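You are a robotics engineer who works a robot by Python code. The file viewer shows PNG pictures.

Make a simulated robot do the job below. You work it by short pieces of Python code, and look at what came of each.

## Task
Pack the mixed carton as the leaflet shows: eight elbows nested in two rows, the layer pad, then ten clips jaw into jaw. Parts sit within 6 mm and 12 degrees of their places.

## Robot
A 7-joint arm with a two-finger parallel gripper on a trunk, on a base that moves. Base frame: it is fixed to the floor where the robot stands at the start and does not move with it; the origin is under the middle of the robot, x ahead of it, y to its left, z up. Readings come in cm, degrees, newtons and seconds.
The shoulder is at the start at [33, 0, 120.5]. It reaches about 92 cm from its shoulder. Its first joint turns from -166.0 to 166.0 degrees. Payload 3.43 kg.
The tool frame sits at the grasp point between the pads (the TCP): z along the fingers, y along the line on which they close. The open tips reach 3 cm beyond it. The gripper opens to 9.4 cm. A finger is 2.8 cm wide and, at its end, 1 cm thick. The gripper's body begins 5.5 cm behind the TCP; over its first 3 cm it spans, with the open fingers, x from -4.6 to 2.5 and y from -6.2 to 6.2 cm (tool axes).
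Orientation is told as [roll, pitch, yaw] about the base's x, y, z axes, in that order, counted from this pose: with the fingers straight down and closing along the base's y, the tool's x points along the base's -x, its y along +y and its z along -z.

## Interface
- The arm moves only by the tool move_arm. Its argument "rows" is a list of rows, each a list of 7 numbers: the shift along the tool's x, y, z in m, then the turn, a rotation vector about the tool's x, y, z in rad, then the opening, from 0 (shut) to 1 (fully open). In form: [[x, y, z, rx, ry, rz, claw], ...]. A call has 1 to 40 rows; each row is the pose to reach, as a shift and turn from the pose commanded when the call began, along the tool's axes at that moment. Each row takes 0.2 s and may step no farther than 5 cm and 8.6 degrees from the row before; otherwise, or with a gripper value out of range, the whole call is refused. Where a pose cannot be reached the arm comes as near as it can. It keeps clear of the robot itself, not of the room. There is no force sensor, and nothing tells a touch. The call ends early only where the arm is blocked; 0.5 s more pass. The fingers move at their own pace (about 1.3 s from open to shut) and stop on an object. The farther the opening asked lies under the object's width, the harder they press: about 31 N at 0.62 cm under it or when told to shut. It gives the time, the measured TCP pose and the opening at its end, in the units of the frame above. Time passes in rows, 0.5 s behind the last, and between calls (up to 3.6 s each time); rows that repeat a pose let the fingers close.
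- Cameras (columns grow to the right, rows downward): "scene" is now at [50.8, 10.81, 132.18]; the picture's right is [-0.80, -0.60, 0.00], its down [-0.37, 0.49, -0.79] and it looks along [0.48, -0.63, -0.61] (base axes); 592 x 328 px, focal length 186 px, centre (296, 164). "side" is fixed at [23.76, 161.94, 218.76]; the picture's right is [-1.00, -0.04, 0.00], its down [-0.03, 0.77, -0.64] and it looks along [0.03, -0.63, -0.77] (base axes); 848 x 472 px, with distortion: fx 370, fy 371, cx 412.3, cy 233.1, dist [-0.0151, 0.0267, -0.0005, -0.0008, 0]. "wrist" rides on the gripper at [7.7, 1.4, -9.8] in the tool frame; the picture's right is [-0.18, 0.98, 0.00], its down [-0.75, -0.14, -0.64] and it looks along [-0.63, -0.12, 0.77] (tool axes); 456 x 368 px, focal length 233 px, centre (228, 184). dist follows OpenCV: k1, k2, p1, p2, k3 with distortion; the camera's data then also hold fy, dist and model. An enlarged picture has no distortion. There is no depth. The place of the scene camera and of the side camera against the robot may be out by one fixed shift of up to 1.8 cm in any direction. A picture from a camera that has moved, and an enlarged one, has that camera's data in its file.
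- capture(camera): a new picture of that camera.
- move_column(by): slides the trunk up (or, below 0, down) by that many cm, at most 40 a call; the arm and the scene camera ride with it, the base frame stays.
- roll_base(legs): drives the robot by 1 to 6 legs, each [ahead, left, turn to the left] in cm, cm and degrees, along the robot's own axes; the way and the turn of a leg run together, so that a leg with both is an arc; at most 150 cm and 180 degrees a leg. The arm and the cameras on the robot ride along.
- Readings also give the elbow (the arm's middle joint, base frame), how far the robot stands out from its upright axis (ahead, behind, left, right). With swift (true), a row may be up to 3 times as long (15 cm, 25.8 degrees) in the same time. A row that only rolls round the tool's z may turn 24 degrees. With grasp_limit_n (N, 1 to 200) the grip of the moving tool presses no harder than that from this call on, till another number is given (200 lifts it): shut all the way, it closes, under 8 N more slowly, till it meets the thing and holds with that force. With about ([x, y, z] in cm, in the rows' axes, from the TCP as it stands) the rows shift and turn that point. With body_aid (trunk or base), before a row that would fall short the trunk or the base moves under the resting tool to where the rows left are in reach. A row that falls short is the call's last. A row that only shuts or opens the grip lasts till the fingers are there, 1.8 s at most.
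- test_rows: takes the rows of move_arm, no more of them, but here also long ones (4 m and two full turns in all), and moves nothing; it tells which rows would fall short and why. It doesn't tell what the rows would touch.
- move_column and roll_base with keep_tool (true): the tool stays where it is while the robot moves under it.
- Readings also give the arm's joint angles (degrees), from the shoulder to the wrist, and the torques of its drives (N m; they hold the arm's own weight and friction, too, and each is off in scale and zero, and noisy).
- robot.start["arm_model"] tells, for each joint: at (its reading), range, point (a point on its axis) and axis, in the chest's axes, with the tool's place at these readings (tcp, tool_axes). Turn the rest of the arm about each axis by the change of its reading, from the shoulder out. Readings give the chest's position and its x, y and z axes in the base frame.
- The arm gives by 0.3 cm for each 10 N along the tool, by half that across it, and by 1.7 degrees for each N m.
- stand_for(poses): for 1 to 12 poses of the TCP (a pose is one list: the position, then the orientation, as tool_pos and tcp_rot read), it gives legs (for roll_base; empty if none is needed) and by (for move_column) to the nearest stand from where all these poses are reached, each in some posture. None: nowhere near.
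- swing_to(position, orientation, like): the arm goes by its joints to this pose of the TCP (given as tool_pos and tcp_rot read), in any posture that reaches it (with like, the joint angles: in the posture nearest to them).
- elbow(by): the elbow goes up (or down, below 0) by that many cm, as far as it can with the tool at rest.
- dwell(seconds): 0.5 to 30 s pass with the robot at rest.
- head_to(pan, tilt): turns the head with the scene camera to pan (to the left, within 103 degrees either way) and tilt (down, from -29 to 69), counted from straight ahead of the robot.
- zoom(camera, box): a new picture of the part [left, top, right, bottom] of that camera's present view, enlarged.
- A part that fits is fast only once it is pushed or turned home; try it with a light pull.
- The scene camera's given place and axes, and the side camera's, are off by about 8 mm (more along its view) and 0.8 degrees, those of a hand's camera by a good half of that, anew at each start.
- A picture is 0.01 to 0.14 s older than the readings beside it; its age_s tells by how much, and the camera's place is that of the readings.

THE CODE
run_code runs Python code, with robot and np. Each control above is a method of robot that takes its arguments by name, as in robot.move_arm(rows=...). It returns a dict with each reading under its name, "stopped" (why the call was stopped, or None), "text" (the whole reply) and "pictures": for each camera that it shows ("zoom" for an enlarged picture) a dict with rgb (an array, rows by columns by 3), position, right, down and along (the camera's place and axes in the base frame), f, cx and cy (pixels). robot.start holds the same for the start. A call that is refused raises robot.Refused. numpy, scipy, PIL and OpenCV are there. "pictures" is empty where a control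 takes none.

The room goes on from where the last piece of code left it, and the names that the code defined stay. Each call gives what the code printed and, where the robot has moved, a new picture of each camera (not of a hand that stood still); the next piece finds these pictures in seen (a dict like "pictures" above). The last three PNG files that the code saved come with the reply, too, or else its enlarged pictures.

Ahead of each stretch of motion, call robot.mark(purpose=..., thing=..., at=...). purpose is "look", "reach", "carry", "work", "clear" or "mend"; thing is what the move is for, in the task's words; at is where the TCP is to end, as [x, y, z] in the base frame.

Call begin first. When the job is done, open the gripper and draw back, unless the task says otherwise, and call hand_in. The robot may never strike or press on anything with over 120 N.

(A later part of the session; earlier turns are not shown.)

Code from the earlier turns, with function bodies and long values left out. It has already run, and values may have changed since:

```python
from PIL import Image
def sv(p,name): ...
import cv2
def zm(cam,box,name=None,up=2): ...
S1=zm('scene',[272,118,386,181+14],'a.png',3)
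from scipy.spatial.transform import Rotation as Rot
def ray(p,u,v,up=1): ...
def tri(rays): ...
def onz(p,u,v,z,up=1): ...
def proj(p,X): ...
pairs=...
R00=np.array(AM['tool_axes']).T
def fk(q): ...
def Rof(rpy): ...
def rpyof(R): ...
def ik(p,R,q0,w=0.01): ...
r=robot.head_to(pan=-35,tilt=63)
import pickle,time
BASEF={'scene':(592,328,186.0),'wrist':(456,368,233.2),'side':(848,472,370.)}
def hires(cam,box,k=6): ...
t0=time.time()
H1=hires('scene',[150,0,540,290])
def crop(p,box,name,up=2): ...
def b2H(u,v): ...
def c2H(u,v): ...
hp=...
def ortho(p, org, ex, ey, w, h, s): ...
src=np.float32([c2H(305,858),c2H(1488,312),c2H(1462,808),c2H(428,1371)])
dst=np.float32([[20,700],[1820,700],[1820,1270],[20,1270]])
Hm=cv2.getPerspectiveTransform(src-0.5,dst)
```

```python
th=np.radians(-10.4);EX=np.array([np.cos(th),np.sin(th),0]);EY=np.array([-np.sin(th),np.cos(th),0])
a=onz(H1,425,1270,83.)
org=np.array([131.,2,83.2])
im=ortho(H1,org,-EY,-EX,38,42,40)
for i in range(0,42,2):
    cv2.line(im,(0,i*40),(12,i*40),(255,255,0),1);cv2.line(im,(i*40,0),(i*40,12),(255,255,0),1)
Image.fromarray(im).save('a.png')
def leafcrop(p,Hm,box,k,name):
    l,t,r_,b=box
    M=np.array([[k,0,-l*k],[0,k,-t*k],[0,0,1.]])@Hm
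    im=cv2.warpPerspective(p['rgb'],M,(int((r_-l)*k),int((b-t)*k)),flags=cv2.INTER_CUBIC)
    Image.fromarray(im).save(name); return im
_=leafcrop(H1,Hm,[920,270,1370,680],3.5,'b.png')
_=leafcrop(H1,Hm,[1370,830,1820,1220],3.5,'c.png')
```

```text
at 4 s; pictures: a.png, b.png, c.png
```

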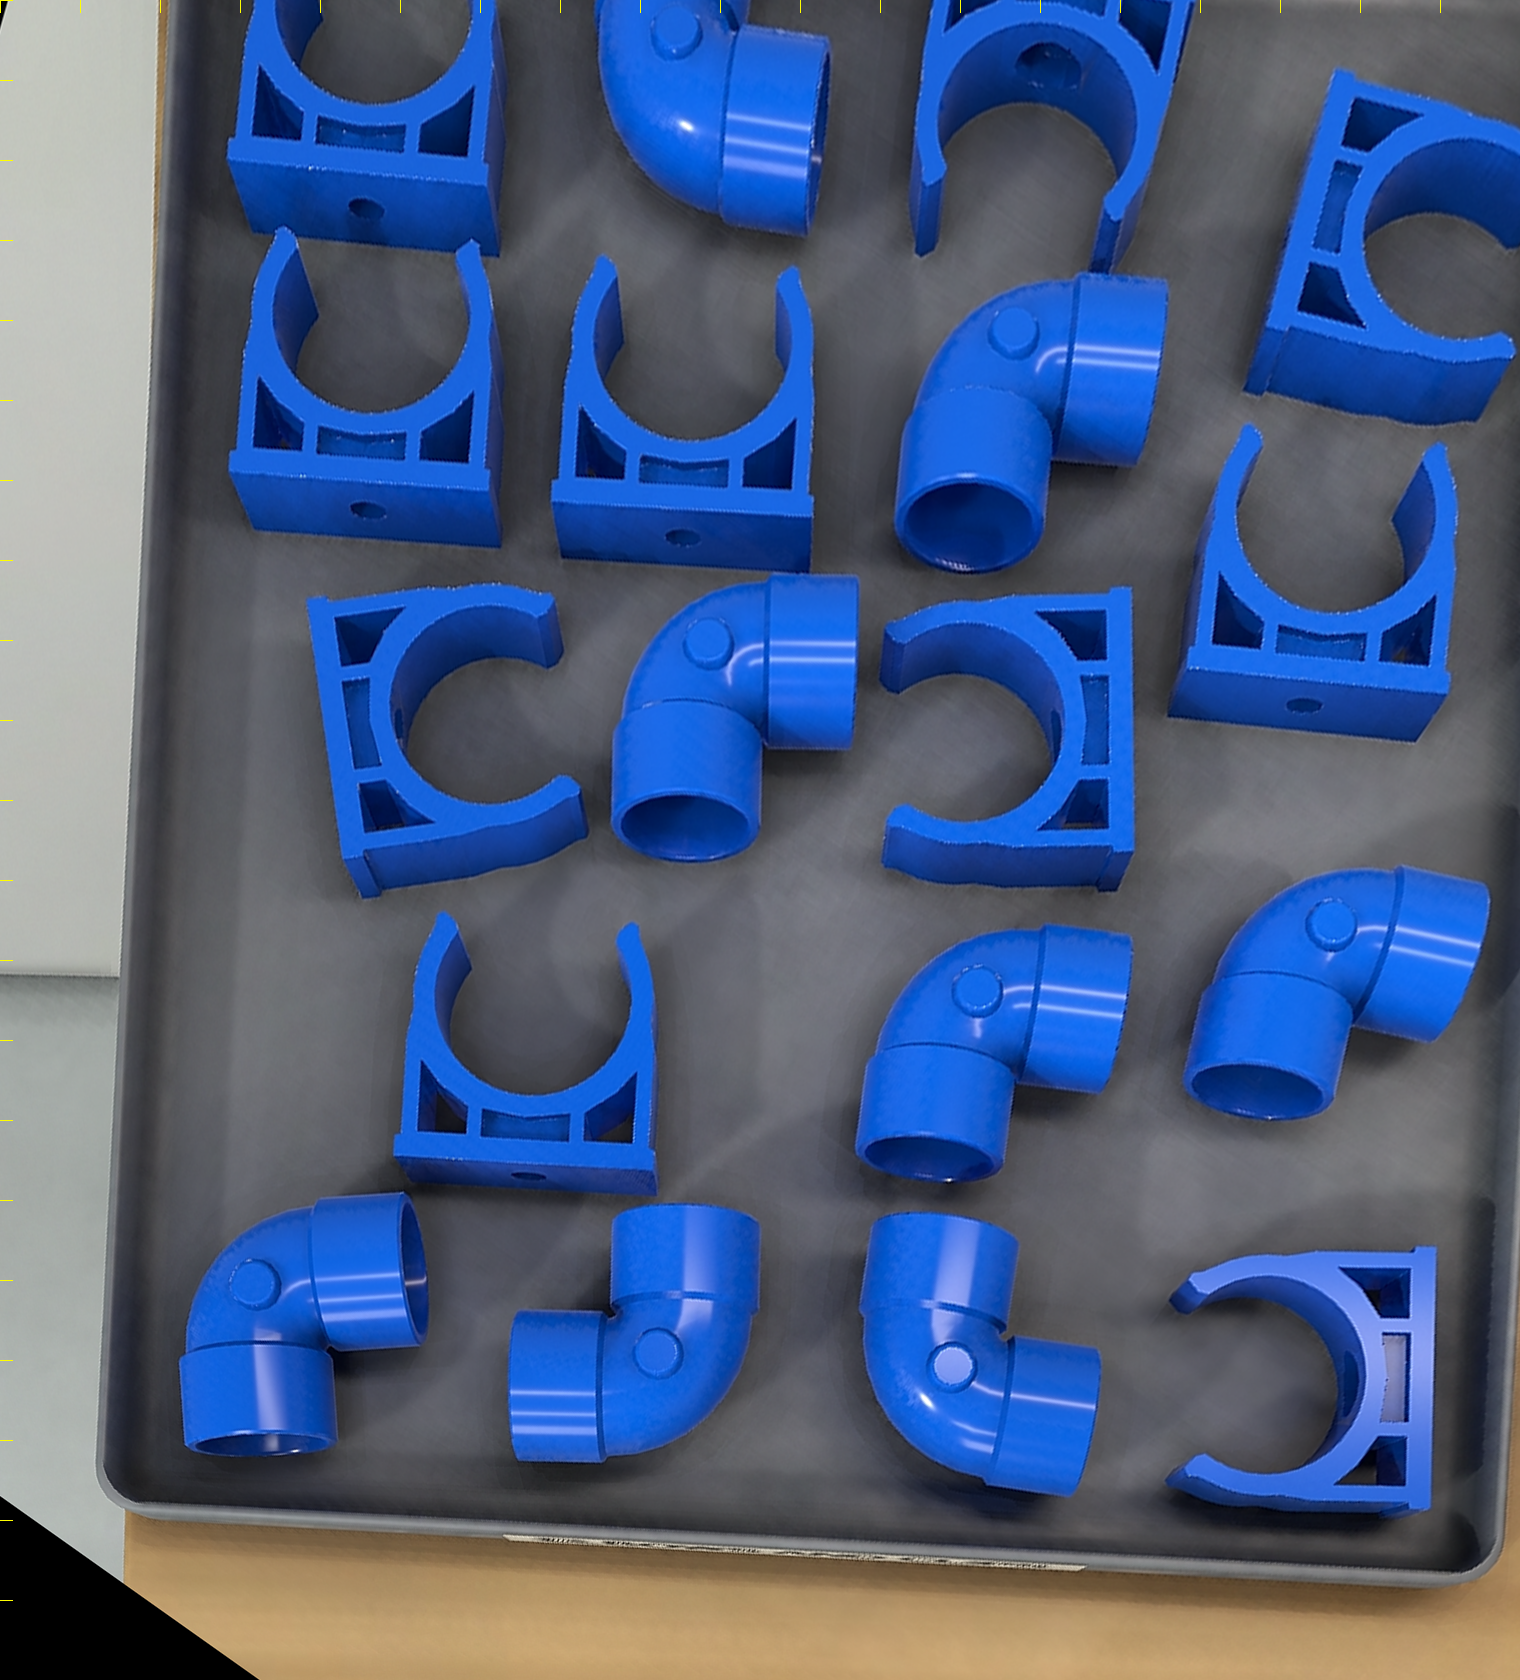

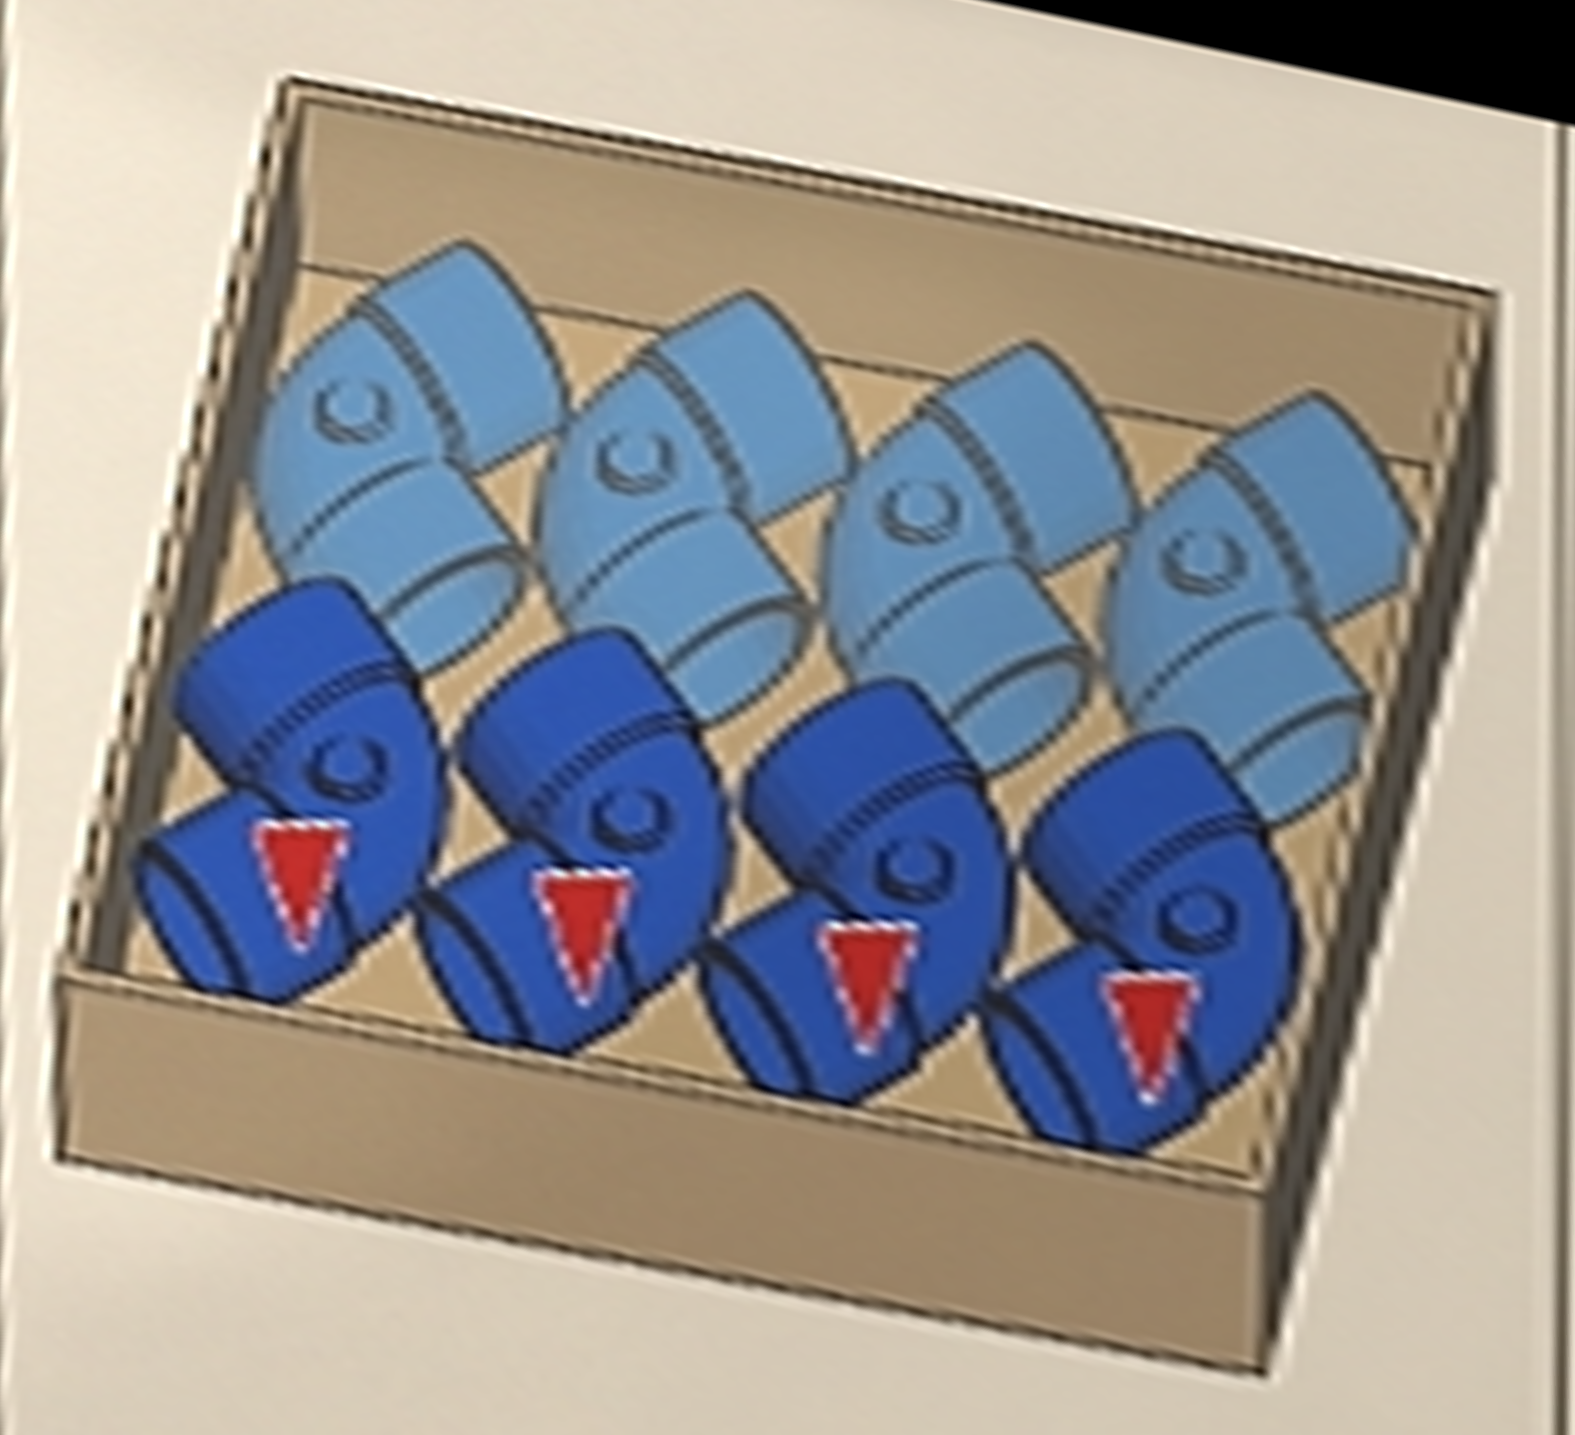

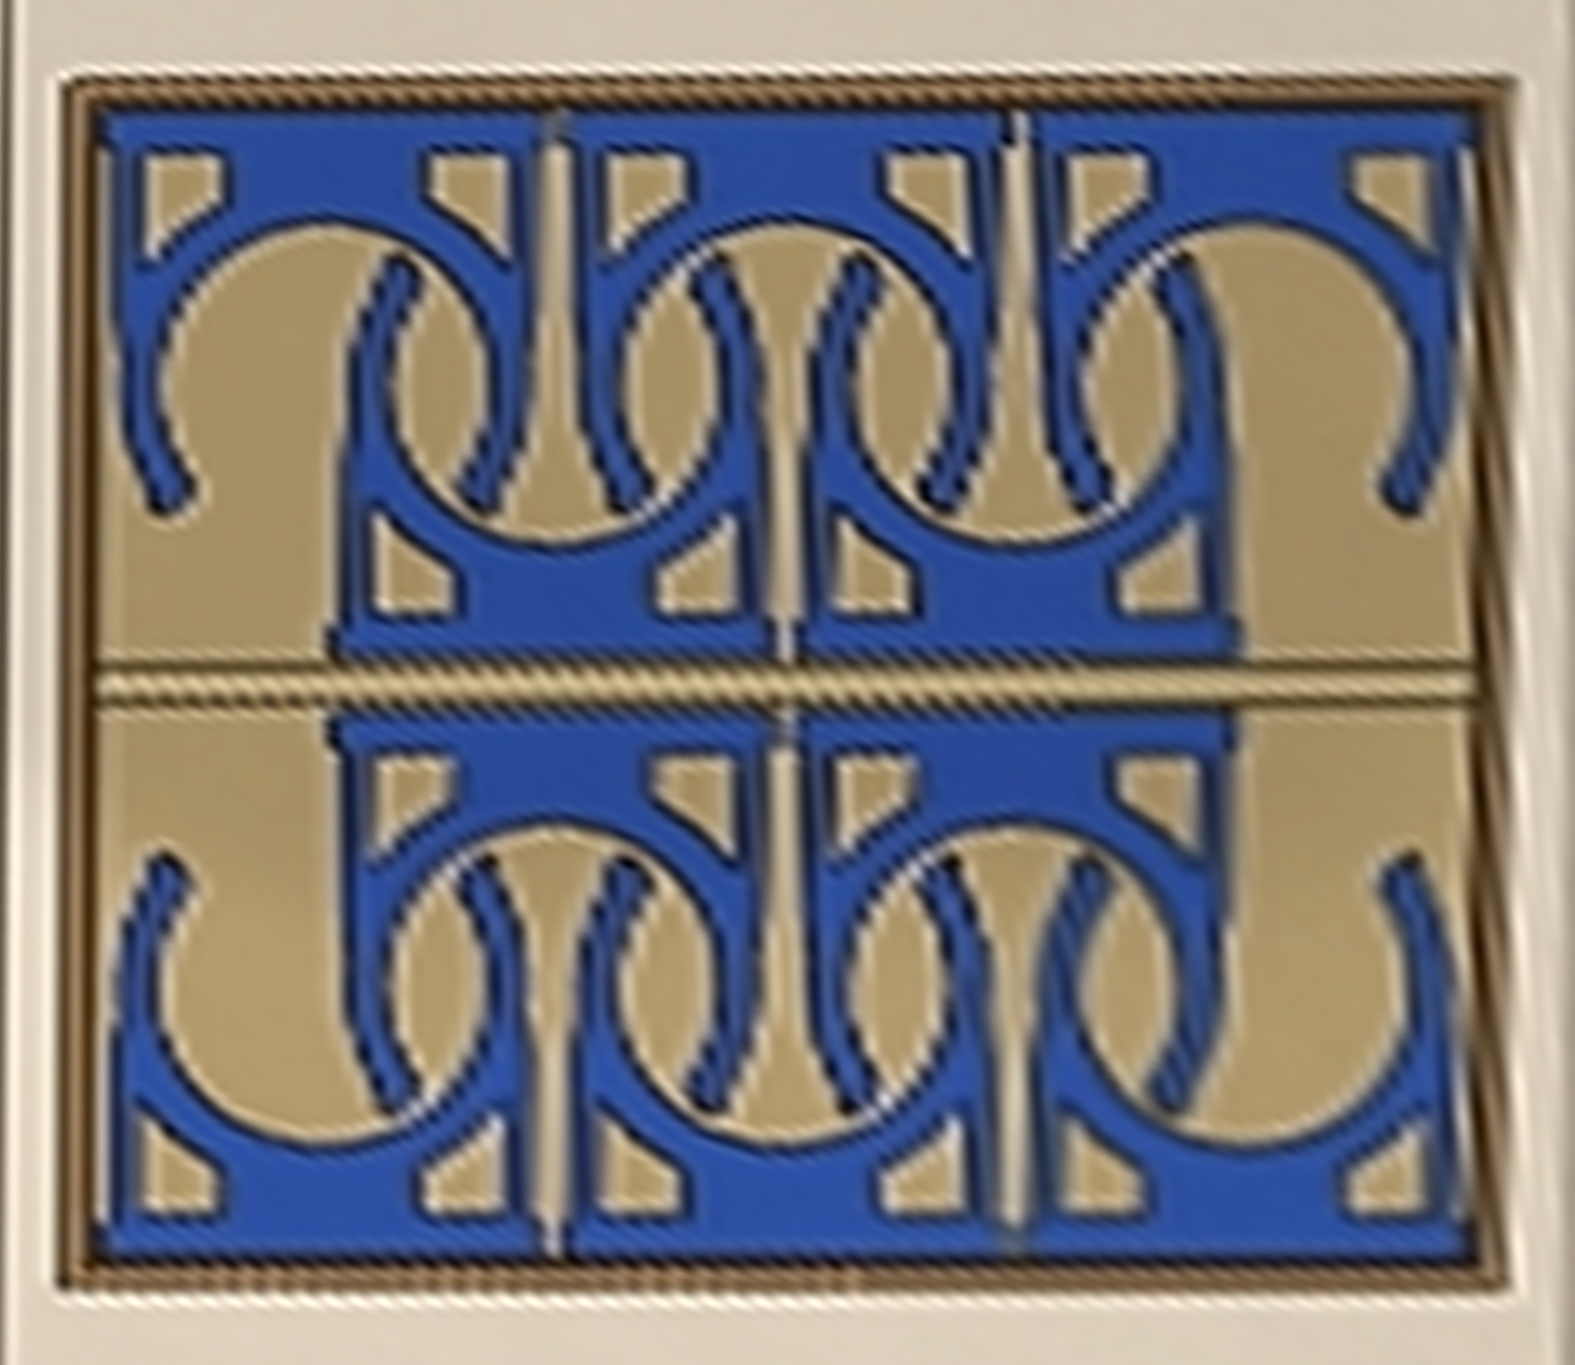

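```python
W0=hires('wrist',[0,60,456,368],k=3)
Image.fromarray(W0['rgb']).save('a.png')
print({a:b for a,b in W0.items() if a!='rgb'})
last=r
def chest(r):
    return np.array(r['chest position']),np.array(r['chest axes']).T
def ikw(P,R,q0,r=None,w=0.01):
    c,Rc=chest(r or last)
    return ik(Rc.T@(np.array(P)-c),Rc.T@R,np.array(q0,float),w)
c,Rc=chest(last)
print(c+Rc@fk(last['joint angles'])[0],last['tool_pos'])
for P,yaw in [([80,-50,104],-10.4),([88,-48,86],-10.4),([80,-42,86],-10.4),([80,-42,97],80),([76,-73,86],80),([97,-20,86],30),([130,-5,86],80)]:
    pc=Rc.T@(np.array(P)-c);az=np.degrees(np.arctan2(pc[1],pc[0]))
    q,e=ikw(P,Rof([0,0,yaw]),[-az+55,88,-85,100,90,-80,0]); print(P,q,round(e,2),fk(q)[2][3])
```

```text
{'position': array([ 36.51, -49.62, 120.34]), 'right': array([ 0.365,  0.931, -0.001]), 'down': array([ 0.714, -0.28 ,  0.642]), 'along': array([ 0.597, -0.235, -0.767]), 'f': 699.5999999999999, 'cx': 684.0, 'cy': 372.0, 'age_s': 0.038, 'cam': 'wrist'}
[ 43.722 -52.458 110.653] [43.79, -52.31, 110.58]
[80, -50, 104] [116.266  97.756 -84.393 146.959  98.912 -86.537  30.402] 0.0 [-12.91  -34.557   5.4  ]
[88, -48, 86] [ 101.804   75.206 -110.819  136.549   64.803  -87.072   37.728] 0.0 [ -3.845 -35.482 -10.731]
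[80, -42, 86] [ 122.844   48.167 -112.24   147.      51.982 -115.      24.52 ] 1.93 [-11.567 -24.299 -25.771]
[80, -42, 97] [  96.762  124.    -115.592  147.     103.711  -49.608  -57.44 ] 4.77 [ -0.381 -31.828  19.432]
[76, -73, 86] [ 109.958   84.026 -106.56   100.714   80.76   -74.97   -97.953] 0.0 [ -9.187 -35.791  -4.894]
[97, -20, 86] [  55.653   72.632 -113.749  143.271   60.875  -90.531   50.354] 0.0 [ 22.545 -26.914 -12.483]
[130, -5, 86] [ -0.899  79.269 -96.461  57.928  84.199 -78.885 -30.802] 0.0 [36.297  4.302 -7.291]
at 4 s; pictures: a.png
```

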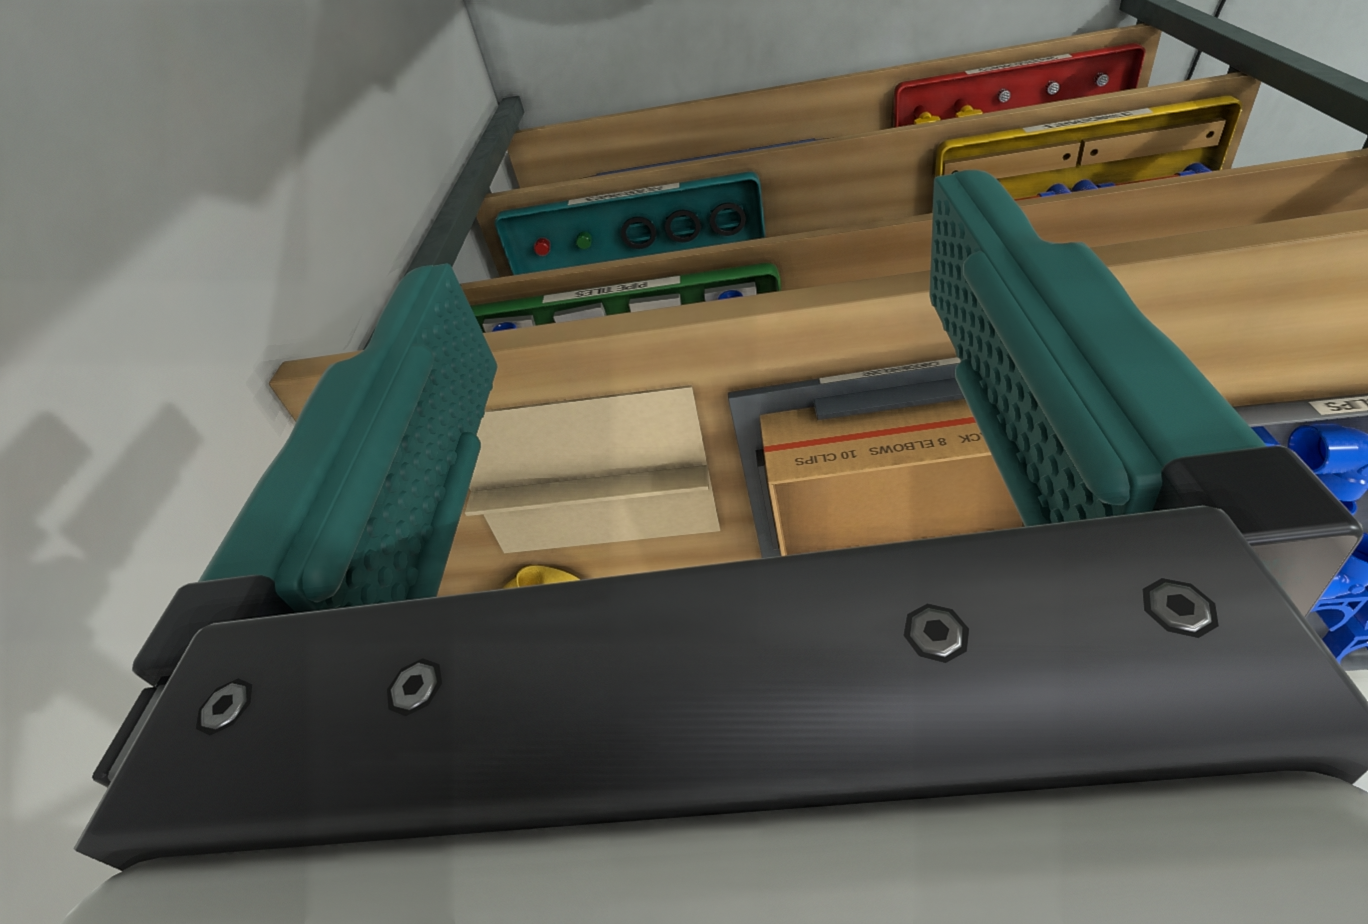

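```python
for P,yaw in [([88.5,-49,101],170),([88,-48,86],170),([80,-42,86],170),([80,-42,95],170),([77,-42,95],260),([76,-73,86],260),([97,-20,86],210),([98,0,86],125),([98,0,95],305),([126,-6,86],260)]:
    pc=Rc.T@(np.array(P)-c);az=np.degrees(np.arctan2(pc[1],pc[0]))
    q,e=ikw(P,Rof([0,0,yaw]),[-az+60,88,-88,110,-90,85,(az+90-yaw+170+180)%360-180]); print(P,q,round(e,2),fk(q)[2][3])
print(robot.test_rows(rows=[[0,0,0,0,0,0,1]]))
```

```text
[88.5, -49, 101] [ 98.041  91.15  -89.24  117.185 -88.633  90.156  18.349] 0.0 [ -1.487 -37.237   0.827]
[88, -48, 86] [  96.969   82.429 -107.497  114.62  -104.47    77.528   19.603] 0.0 [ -0.903 -36.778  -5.975]
[80, -42, 86] [ 107.559   83.468 -113.024  131.655 -110.578   77.607   26.881] 0.0 [ -7.788 -36.01   -5.647]
[80, -42, 95] [109.135  88.488 -99.095 136.339 -97.65   84.843  26.864] 0.0 [ -8.663 -36.223  -1.541]
[77, -42, 95] [115.534  88.54  -99.541 139.165 -98.201  84.897 -66.686] 0.0 [-12.652 -35.031  -1.537]
[76, -73, 86] [ 108.634   79.726  -99.011   76.23   -98.      78.924 -121.62 ] 0.0 [ -8.13  -35.662  -7.164]
[97, -20, 86] [  49.139   82.997 -109.672  121.977 -106.701   77.363   35.11 ] 0.0 [ 26.647 -25.412  -5.743]
[98, 0, 86] [  13.718   82.027 -106.181  109.714 -103.237   77.705  142.758] 0.0 [36.393 -5.172 -6.149]
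[98, 0, 95] [ 14.839  87.616 -96.319 113.682 -94.739  85.187 -36.632] 0.0 [36.756 -5.879 -1.923]
[126, -6, 86] [  4.73   78.778 -94.552  48.526 -95.507  79.208 -46.041] 0.0 [36.504  0.736 -7.48 ]
{'stopped': None, 'text': 'every row is in reach', 'every row is in reach': '', 'pictures': {}}
at 4 s; pictures: scene, wrist, side
```

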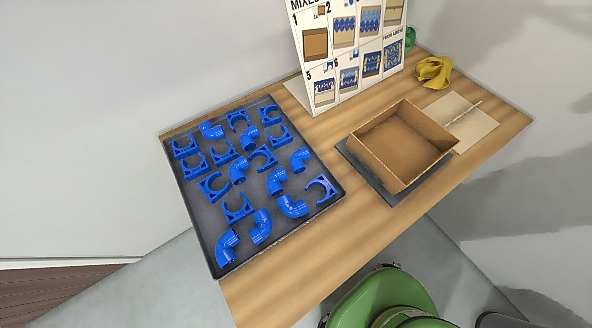

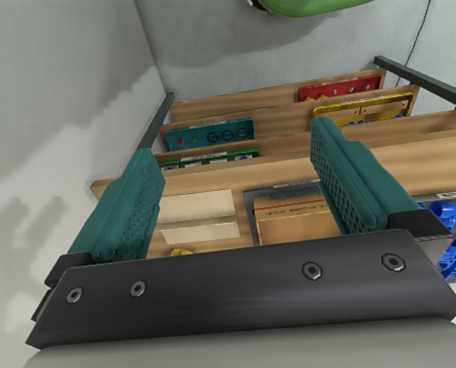

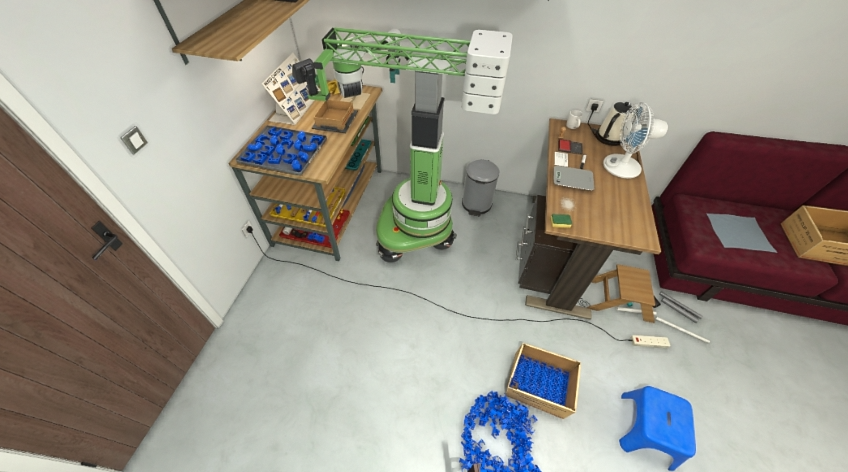

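```python
q0=np.array(last['joint angles']);q1=np.array([98.,91.2,-89.2,117.2,-88.6,90.2,18.3])
for s in np.linspace(0,1,11):
    p,R,pts=fk(q0+(q1-q0)*s); print(round(s,1),'tcp',c+Rc@p,'z',Rc@R[:,2],'elbow',c+Rc@pts[3],'wrist',c+Rc@pts[5])
```

```text
0.0 tcp [ 43.722 -52.458 110.653] z [-0.001  0.001 -1.   ] elbow [ 76.886 -55.364 122.363] wrist [ 43.731 -52.482 131.153]
0.1 tcp [ 41.233 -46.506 118.356] z [-0.152  0.172 -0.973] elbow [ 74.656 -55.993 123.3  ] wrist [ 44.35  -50.033 138.309]
0.2 tcp [ 41.994 -39.736 126.09 ] z [-0.241  0.355 -0.903] elbow [ 72.62  -56.427 124.068] wrist [ 46.928 -47.018 144.607]
0.3 tcp [ 46.396 -33.165 132.867] z [-0.246  0.526 -0.814] elbow [ 70.744 -56.726 124.611] wrist [ 51.422 -43.951 149.56 ]
0.4 tcp [ 54.161 -27.942 137.571] z [-0.167  0.654 -0.738] elbow [ 68.968 -56.94  124.887] wrist [ 57.578 -41.354 152.693]
0.5 tcp [ 64.252 -25.106 139.204] z [-0.032  0.712 -0.701] elbow [ 67.219 -57.098 124.88 ] wrist [ 64.896 -39.7   153.585]
0.6 tcp [ 74.984 -25.309 137.155] z [ 0.114  0.684 -0.72 ] elbow [ 65.416 -57.206 124.59 ] wrist [ 72.632 -39.33  151.925]
0.7 tcp [ 84.345 -28.614 131.41 ] z [ 0.22   0.574 -0.789] elbow [ 63.48  -57.245 124.043] wrist [ 79.84  -40.365 147.591]
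0.8 tcp [ 90.448 -34.438 122.616] z [ 0.242  0.401 -0.883] elbow [ 61.351 -57.174 123.281] wrist [ 85.486 -42.653 140.731]
0.9 tcp [ 91.978 -41.677 111.989] z [ 0.164  0.199 -0.966] elbow [ 58.986 -56.936 122.366] wrist [ 88.612 -45.748 131.796]
1.0 tcp [ 88.508 -48.985 101.043] z [-0.    -0.001 -1.   ] elbow [ 56.375 -56.465 121.368] wrist [ 88.52  -48.967 121.543]
at 4 s; pictures: none, as the robot has not moved
```

```python
robot.mark(purpose='reach',thing='first elbow, by way of the carton',at=[88.5,-49,101])
try:
    r=robot.swing_to(position=[88.5,-49,101],orientation=[0,0,169.6],like=list(q1)); print(r['text']); last=r
except robot.Refused as e: print('refused',e)
```

```text
time_s: 10.6
tool_pos: [88.49, -49.06, 100.9]
tcp_rot: [0.1, 0.0, 169.6]
finger_gap: 9.38
joint angles: [98.0, 90.7, -89.7, 117.0, -89.3, 90.1, 18.6]
joint torques: [0.99, 16.1, 9.87, 0.02, 0.68, -0.33, 0.09]
elbow: [56.7, -56.33, 121.41]
trunk travel left (down, up): [-40.0, 21.0]
robot x, y, heading: [32.28, -14.14, -11.0]
stands out: [72.2, 45.0, 33.6, 43.7]
chest position: [64.8, -19.95, 120.91]
chest axes: [[0.9823, -0.1872, -0.0001], [0.1872, 0.9823, 0.0001], [0.0001, -0.0001, 1.0]]
head pan, tilt: [-34.9, 63.1]
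at 11 s; pictures: scene, wrist, side
```

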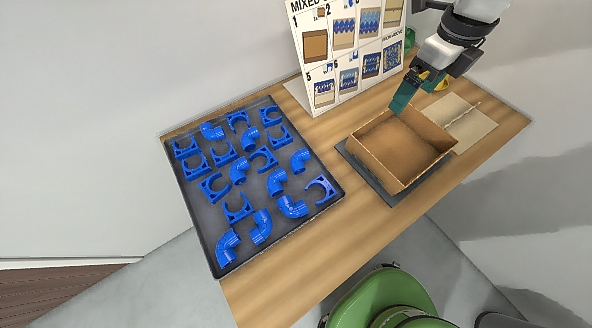

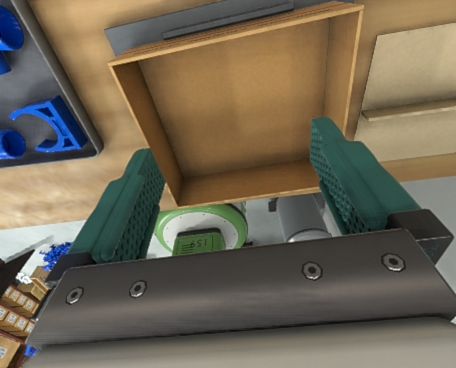

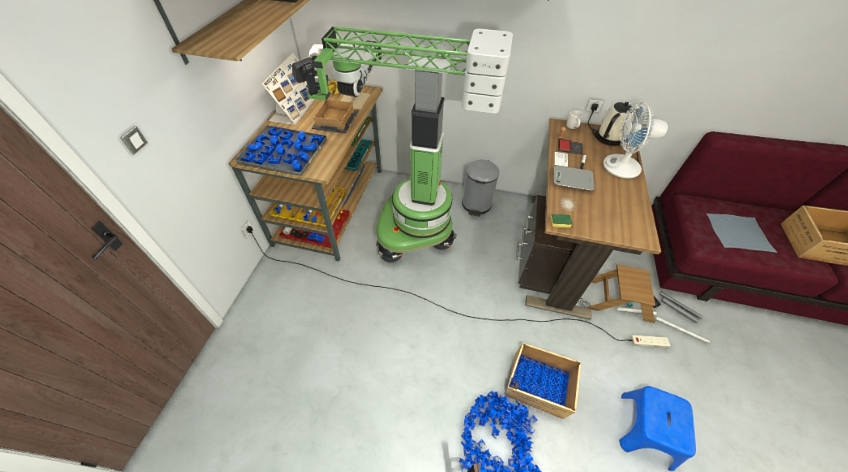

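```python
POSES={}
def snap(name,cam,box,k):
    p=hires(cam,box,k); p['r']={a:b for a,b in last.items() if a not in('pictures','text')}
    POSES[name]=p; pickle.dump(p,open(name+'.pkl','wb')); return p
W1=snap('W1','wrist',[0,0,456,240],4)
Image.fromarray(W1['rgb']).save('a.png')
H2=snap('H2','scene',[330,20,520,210],6)
crop(H2,[0,0,1140,1140],'b.png',1.5)
for p in (W1,H2): print({a:b for a,b in p.items() if a not in('rgb','r')})
pickle.dump(H1,open('H1.pkl','wb'))
```

```text
{'position': array([ 95.88, -51.83, 110.68]), 'right': array([-0.357, -0.934,  0.003]), 'down': array([-0.715,  0.275,  0.643]), 'along': array([-0.601,  0.228, -0.766]), 'f': 932.8, 'cx': 912.0, 'cy': 736.0, 'age_s': 0.026, 'cam': 'wrist'}
{'position': array([ 84.71,  -8.41, 128.49]), 'right': array([-0.716, -0.698,  0.   ]), 'down': array([-0.622,  0.639, -0.453]), 'along': array([ 0.316, -0.324, -0.892]), 'f': 1116.0, 'cx': -204.0, 'cy': 864.0, 'age_s': 0.04, 'cam': 'scene'}
at 11 s; pictures: a.png, b.png
```

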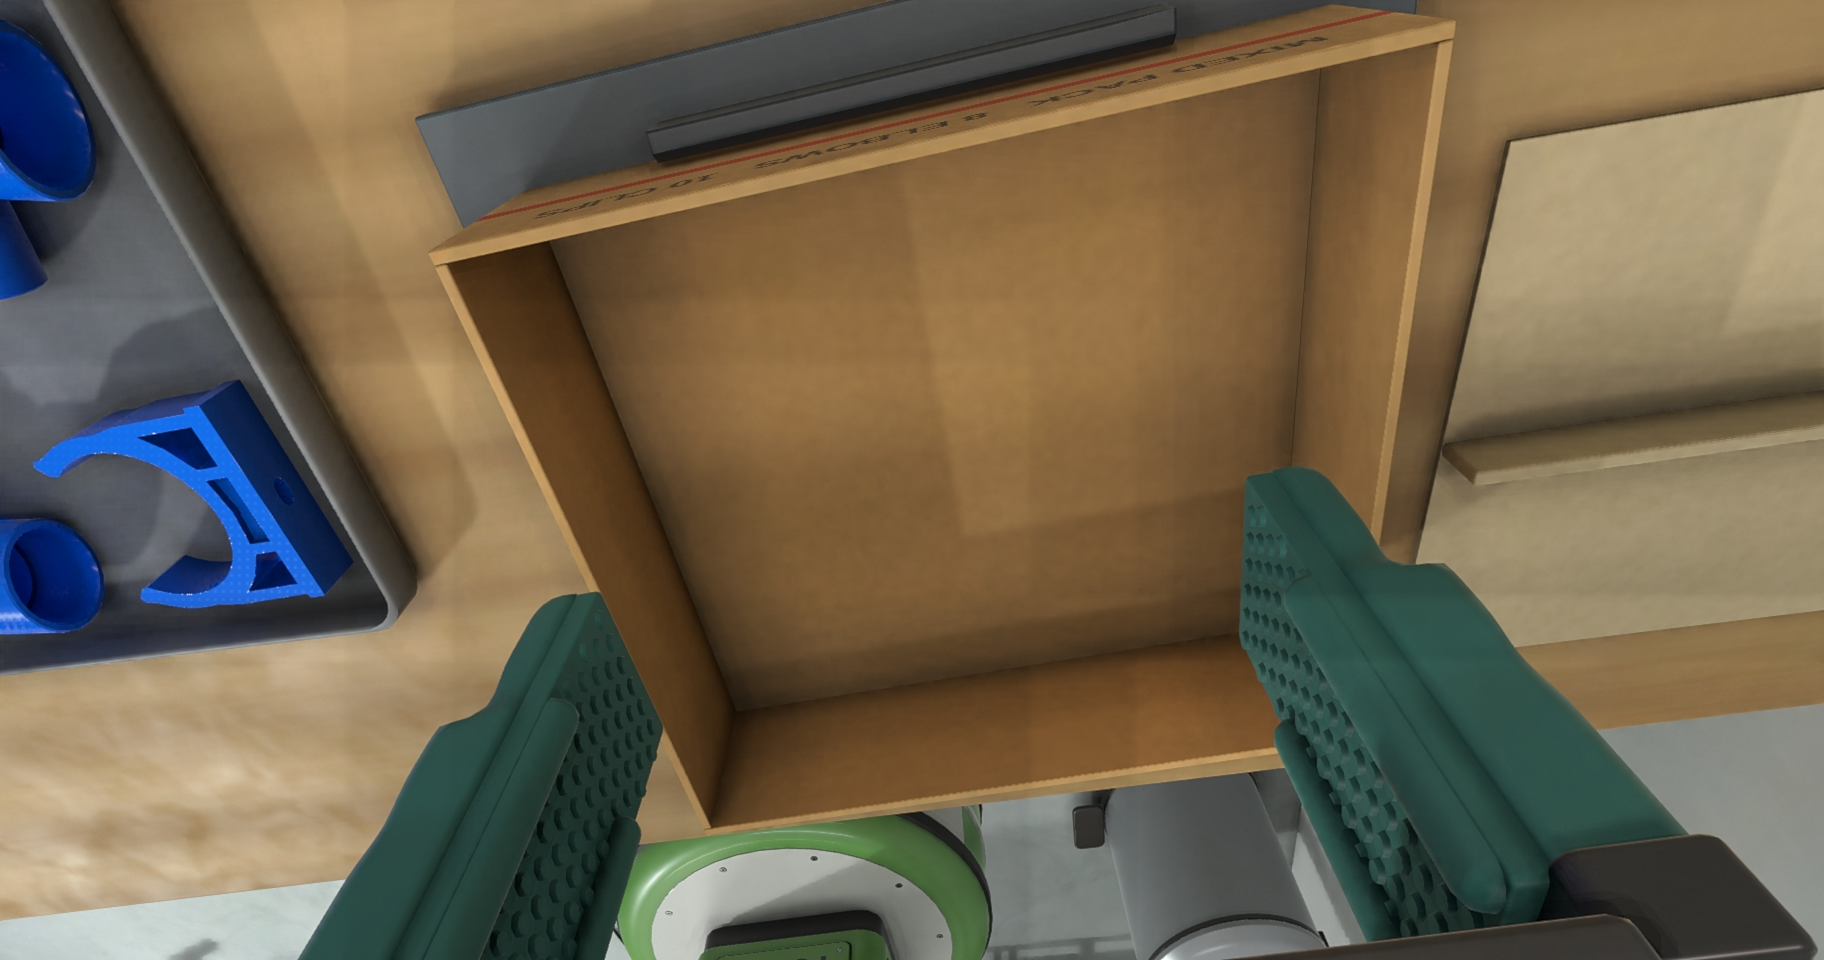

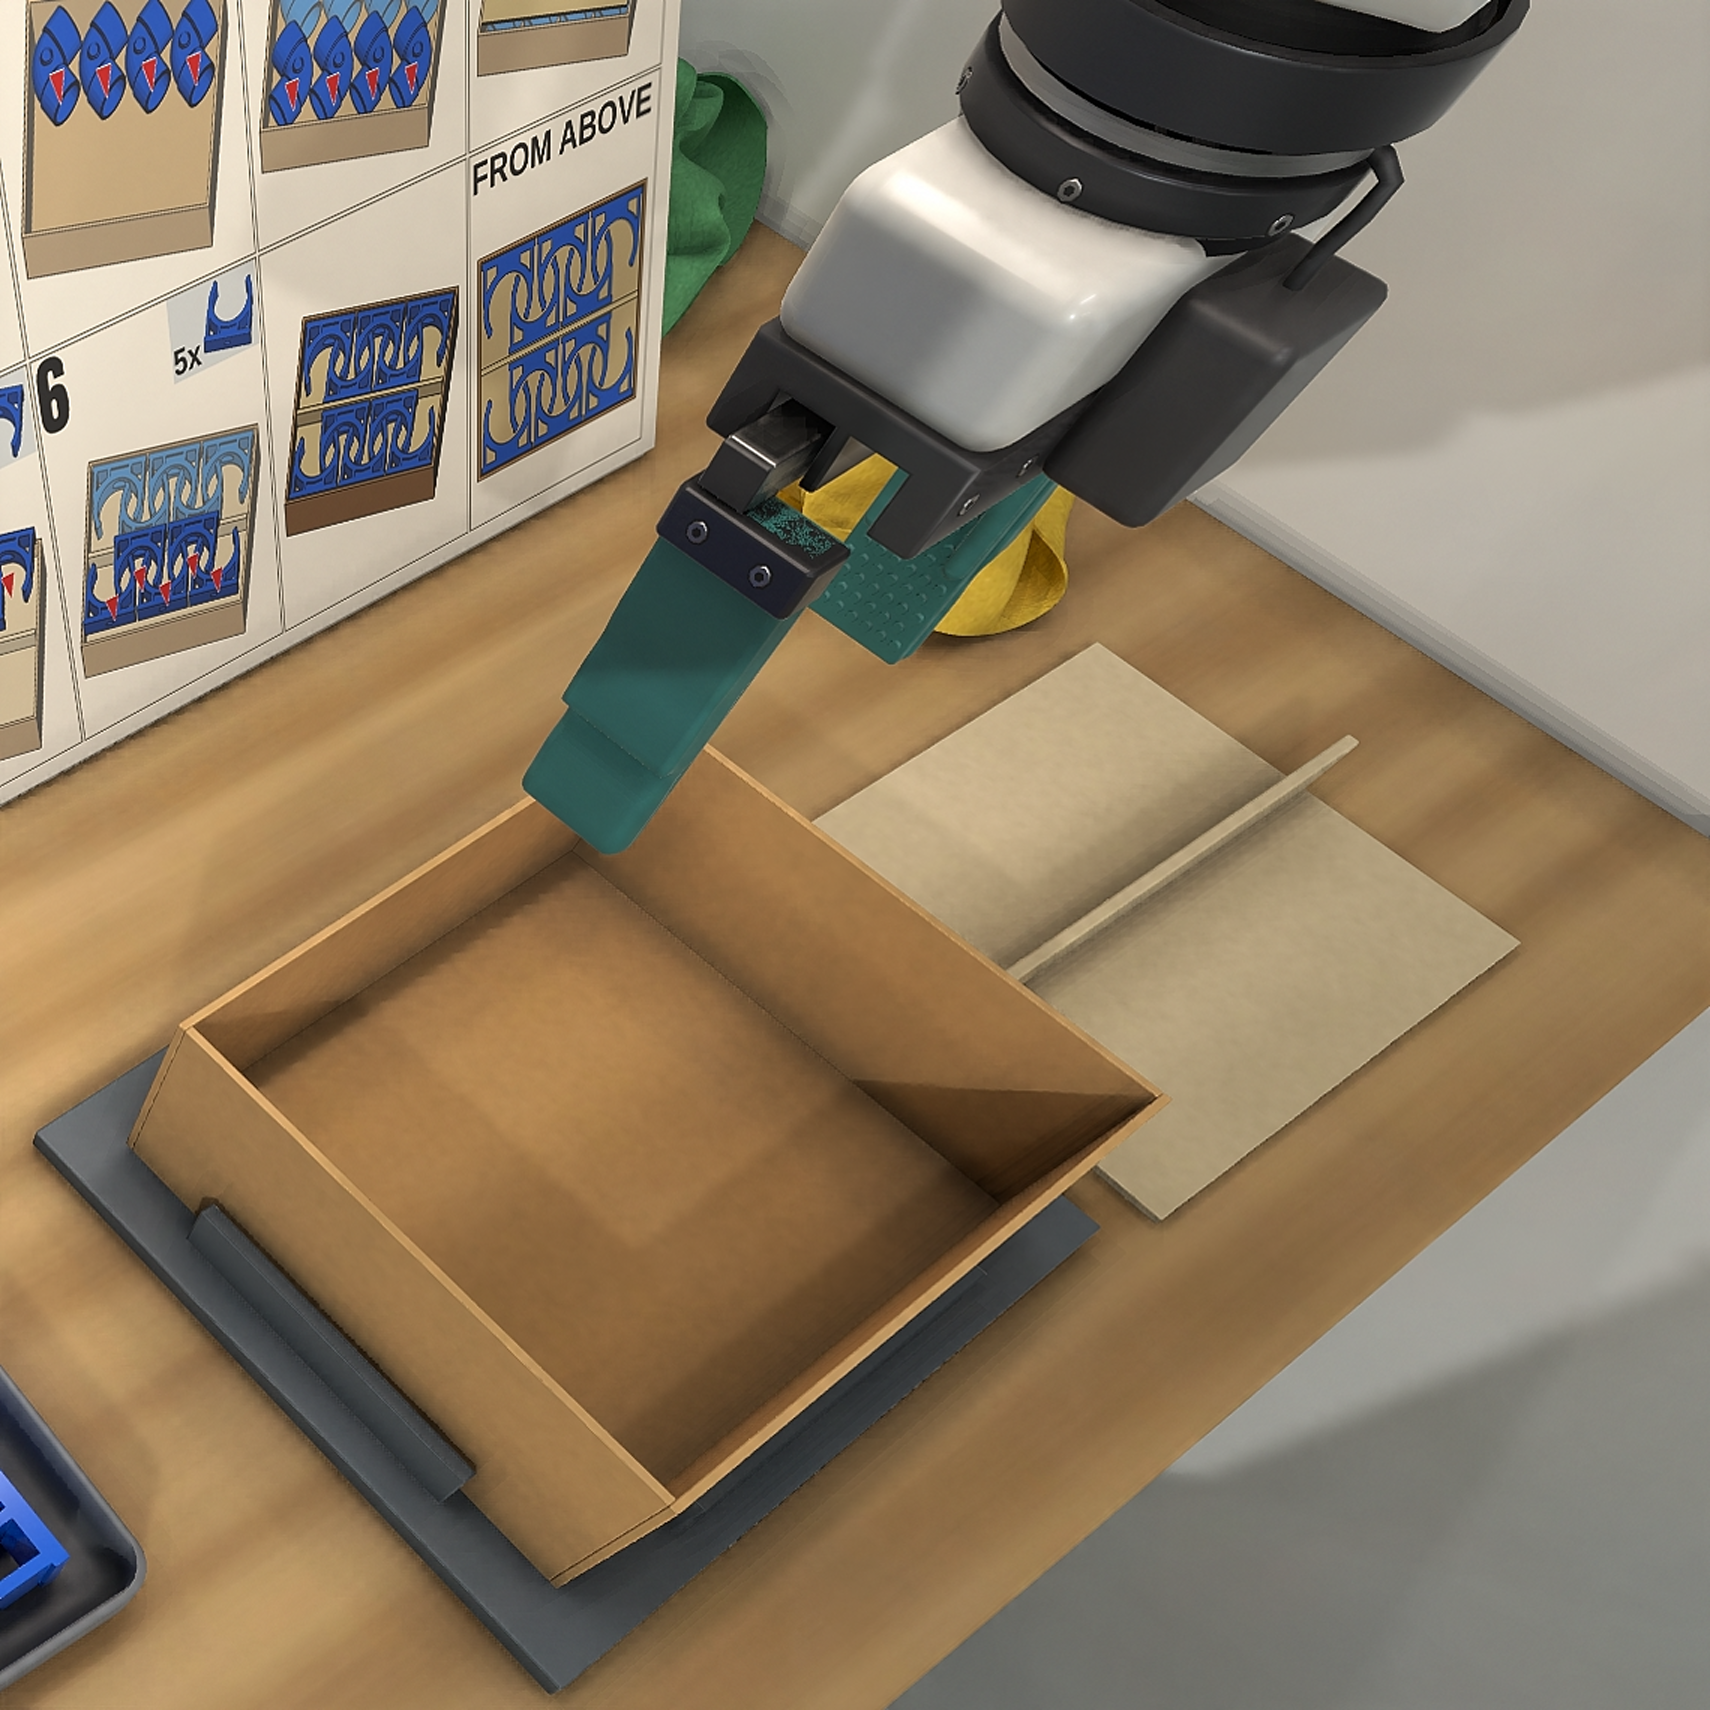

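```python
np.set_printoptions(precision=3,suppress=True,linewidth=170)
def camR(p):
    M=np.array([p['right'],p['down'],p['along']],float).T
    U,_,Vt=np.linalg.svd(M); return U@Vt
st=robot.start
Rc0=np.array(st['chest axes']).T
Rt0=Rc0@R00; U,_,Vt=np.linalg.svd(Rt0);Rt0=U@Vt
RCT=Rt0.T@camR(st['pictures']['wrist'])
print(RCT.T)
print('offsets',Rt0.T@(st['pictures']['wrist']['position']-np.array(st['tool_pos'])))
for p,tp in ((W0,[43.79,-52.31,110.58]),(W1,[88.49,-49.06,100.9]),(W1,[88.5,-49,101])):
    Rt=camR(p)@RCT.T; print(rpyof(Rt),Rt.T@(p['position']-np.array(tp)))
PCT=np.array([7.7,1.4,-9.77])
def toolcam(p): 
    q=dict(p);q.update(position=PCT.copy(),right=RCT[:,0],down=RCT[:,1],along=RCT[:,2]);return q
Wt=toolcam(W1)
def onplane(p,u,v,ax,val):
    o,d=ray(p,u,v); return o+d*(val-o[ax])/d[ax]
for nm,uv,y in [('R tip near',(1246,477),4.69),('R tip far',(1241,640),4.69),('L tip near',(598,592),-4.69),('L tip far',(663,725),-4.69)]:
    print(nm,onplane(Wt,*uv,1,y))
for nm,uv in [('R outer tip',(1312,470)),('R step in',(1392,562)),('R step out',(1445,564)),('R upper',(1520,650)),('R base',(1688,834)),('L outer tip',(556,597)),('L step in',(485,710)),('L step out',(441,726))]:
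    print(nm,onplane(Wt,*uv,0,1.3))
for k,uv in {'c_farleft':(430,253),'c_farright':(1455,20),'c_nearleft':(707,834),'plate_fl_top':(416,118)}.items():
    print(k,tri([ray(W1,*uv),ray(H1,*hp[k])]))
```

```text
[[-0.183  0.983  0.   ]
 [-0.754 -0.141 -0.641]
 [-0.63  -0.118  0.767]]
offsets [ 7.649  1.224 -9.561]
[ -0.056  -0.022 -10.867] [ 7.653  1.26  -9.764]
[  0.144  -0.146 169.643] [ 7.743  1.421 -9.796]
[  0.144  -0.146 169.643] [ 7.744  1.482 -9.696]
R tip near [1.843 4.69  1.605]
R tip far [-0.642  4.69   1.485]
L tip near [ 1.246 -4.69   2.59 ]
L tip far [-1.516 -4.69   2.7  ]
R outer tip [1.3   5.857 2.538]
R step in [ 1.3    5.941 -0.053]
R step out [ 1.3    6.445 -0.264]
R upper [ 1.3    6.442 -1.998]
R base [ 1.3    6.487 -4.575]
L outer tip [ 1.3   -5.339  2.553]
L step in [ 1.3   -5.465 -0.208]
L step out [ 1.3   -5.999 -0.419]
c_farleft (array([ 95.003, -39.878,  87.564]), [np.float64(0.10755287971050087), np.float64(0.10755287971049836)])
c_farright (array([ 91.228, -61.389,  87.769]), [np.float64(0.10110800071183322), np.float64(0.10110800071179676)])
c_nearleft (array([ 76.45 , -36.549,  87.589]), [np.float64(0.2718151516775005), np.float64(0.27181515167749154)])
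plate_fl_top (array([ 97.568, -38.201,  80.735]), [np.float64(0.13351127185491954), np.float64(0.1335112718549359)])
at 11 s; pictures: none, as the robot has not moved
```

```python
CMD={'p':np.array([88.5,-49,101.]),'R':Rof([0,0,169.6]),'yaw':169.6,'g':1.0}
GMAX=9.4
def plan(wps,acc=45.,dt=0.2):
    """wps: dicts p,yaw,(g cm),(v cm/s),(r blend radius cm),(tilt rotvec deg in base). returns list of (p,yaw,g,tilt)"""
    S=[np.r_[CMD['p'],CMD['yaw'],CMD['g']*GMAX,CMD.get('tilt',np.zeros(3))]];V=[];B=[]
    for w in wps:
        s=S[-1].copy()
        if 'p' in w: s[:3]=w['p']
        if 'yaw' in w: s[3]=w['yaw']
        if 'g' in w: s[4]=w['g']
        if 'tilt' in w: s[5:]=w['tilt']
        S.append(s);V.append(w.get('v',22.));B.append(w.get('r',0.))
    S=np.array(S)
    def L(a,b,v): return max(np.linalg.norm(b[:3]-a[:3]),np.linalg.norm(np.r_[b[3]-a[3],b[5:]-a[5:]])*v/41.,abs(b[4]-a[4])*v/7.,1e-6)
    Ls=[L(S[i],S[i+1],V[i]) for i in range(len(V))]
    pts=[S[0]];vs=[0.];ds=[]
    def seg(f,l,va,vb):
        n=max(2,int(l/0.05))
        for t in np.linspace(0,1,n+1)[1:]:
            pts.append(f(t));vs.append(va+(vb-va)*t);ds.append(l/n)
    cur=S[0];used=0
    for i in range(len(V)):
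        rb=0 if i==len(V)-1 else min(B[i],Ls[i]-used,Ls[i+1]*0.7)
        e=S[i+1]+(S[i]-S[i+1])*rb/Ls[i]
        if Ls[i]-used-rb>1e-6: seg(lambda t,a=cur,b=e:a+(b-a)*t,Ls[i]-used-rb,V[i],V[i])
        if rb>0:
            n_=S[i+1]+(S[i+2]-S[i+1])*rb/Ls[i+1]
            seg(lambda t,a=e,b=S[i+1],c=n_:(1-t)**2*a+2*t*(1-t)*b+t*t*c,2*rb,V[i],V[i+1]);cur=n_;used=rb
        else:
            cur=e;used=0
            if i<len(V)-1 and not wps[i].get('thru'): vs[-1]=1.0
    vs=np.array(vs);vs[-1]=0;vs[0]=0
    for i in range(1,len(vs)): vs[i]=min(vs[i],np.sqrt(vs[i-1]**2+2*acc*ds[i-1]))
    for i in range(len(vs)-2,-1,-1): vs[i]=min(vs[i],np.sqrt(vs[i+1]**2+2*acc*0.6*ds[i]))
    T=np.r_[0,np.cumsum(2*np.array(ds)/(vs[1:]+vs[:-1]+1e-9))]
    n=int(np.ceil(T[-1]/dt));pts=np.array(pts)
    return [np.array([np.interp(t,T,pts[:,j]) for j in range(8)]) for t in np.linspace(0,T[-1],n+1)[1:]]
def Rs(s): return Rot.from_rotvec(np.radians(s[5:8])).as_matrix()@Rof([0,0,s[3]])
def torows(states):
    rows=[]
    for s in states:
        rows.append([float(x) for x in np.r_[CMD['R'].T@(s[:3]-CMD['p'])/100,Rot.from_matrix(CMD['R'].T@Rs(s)).as_rotvec(),np.clip(s[4]/GMAX,0,1)]])
    return rows
def run(states,quiet=False,**kw):
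    global last
    while len(states):
        part,states=states[:40],states[40:]
        r=robot.move_arm(rows=torows(part),**kw); last=r
        s=part[-1];CMD.update(p=s[:3].copy(),yaw=s[3],R=Rs(s),g=float(np.clip(s[4]/GMAX,0,1)),tilt=s[5:8].copy())
        print('t',r['time_s'],'rows',len(part),'cmd',s[:5],'got',r['tool_pos'],r['tcp_rot'],'gap',r['finger_gap'],'q',r['joint angles'],'stopped',r['stopped'])
        if r['stopped'] or 'short' in r['text']: print(r['text']); raise RuntimeError('stopped')
    return r
def test(states): print(len(states),robot.test_rows(rows=torows(states[:40]))['text'])
def o2w(u,v,z):
    X=org-EY*u/40-EX*v/40; o=H1['position']; return o+(X-o)*(z-o[2])/(X[2]-o[2])
P=o2w(977,991,84.6);print(P)
hov=np.r_[P[:2]-0.6*np.array([np.cos(np.radians(32)),np.sin(np.radians(32))]),93.]
st_=plan([dict(p=hov+[-1,-3,3],yaw=124,g=6.4,r=4),dict(p=hov,yaw=122)])
test(st_)
robot.mark(purpose='reach',thing='first elbow',at=list(map(float,hov)))
r=run(st_);print(r['text'])
```

```text
[101.676 -17.266  84.6  ]
12 every row is in reach
t 13.4 rows 12 cmd [101.167 -17.584  93.    122.      6.4  ] got [101.23, -17.69, 92.99] [0.0, 0.0, 122.4] gap 6.44 q [44.8, 81.4, -96.3, 117.6, -100.5, 88.3, 120.3] stopped None
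time_s: 13.4
tool_pos: [101.23, -17.69, 92.99]
tcp_rot: [0.0, 0.0, 122.4]
finger_gap: 6.44
joint angles: [44.8, 81.4, -96.3, 117.6, -100.5, 88.3, 120.3]
joint torques: [0.96, 16.75, 10.01, 1.25, 0.76, -0.27, 0.12]
elbow: [88.73, -47.99, 115.02]
joints allow a turn about the tool's z of: [60.0, -290.0]
trunk travel left (down, up): [-40.4, 20.6]
robot x, y, heading: [32.28, -14.14, -11.0]
stands out: [79.0, 45.0, 33.6, 33.7]
chest position: [64.81, -20.03, 120.95]
chest axes: [[0.9823, -0.1871, -0.0002], [0.1871, 0.9823, 0.0], [0.0002, -0.0001, 1.0]]
head pan, tilt: [-34.9, 63.1]
at 13 s; pictures: scene, wrist, side
```

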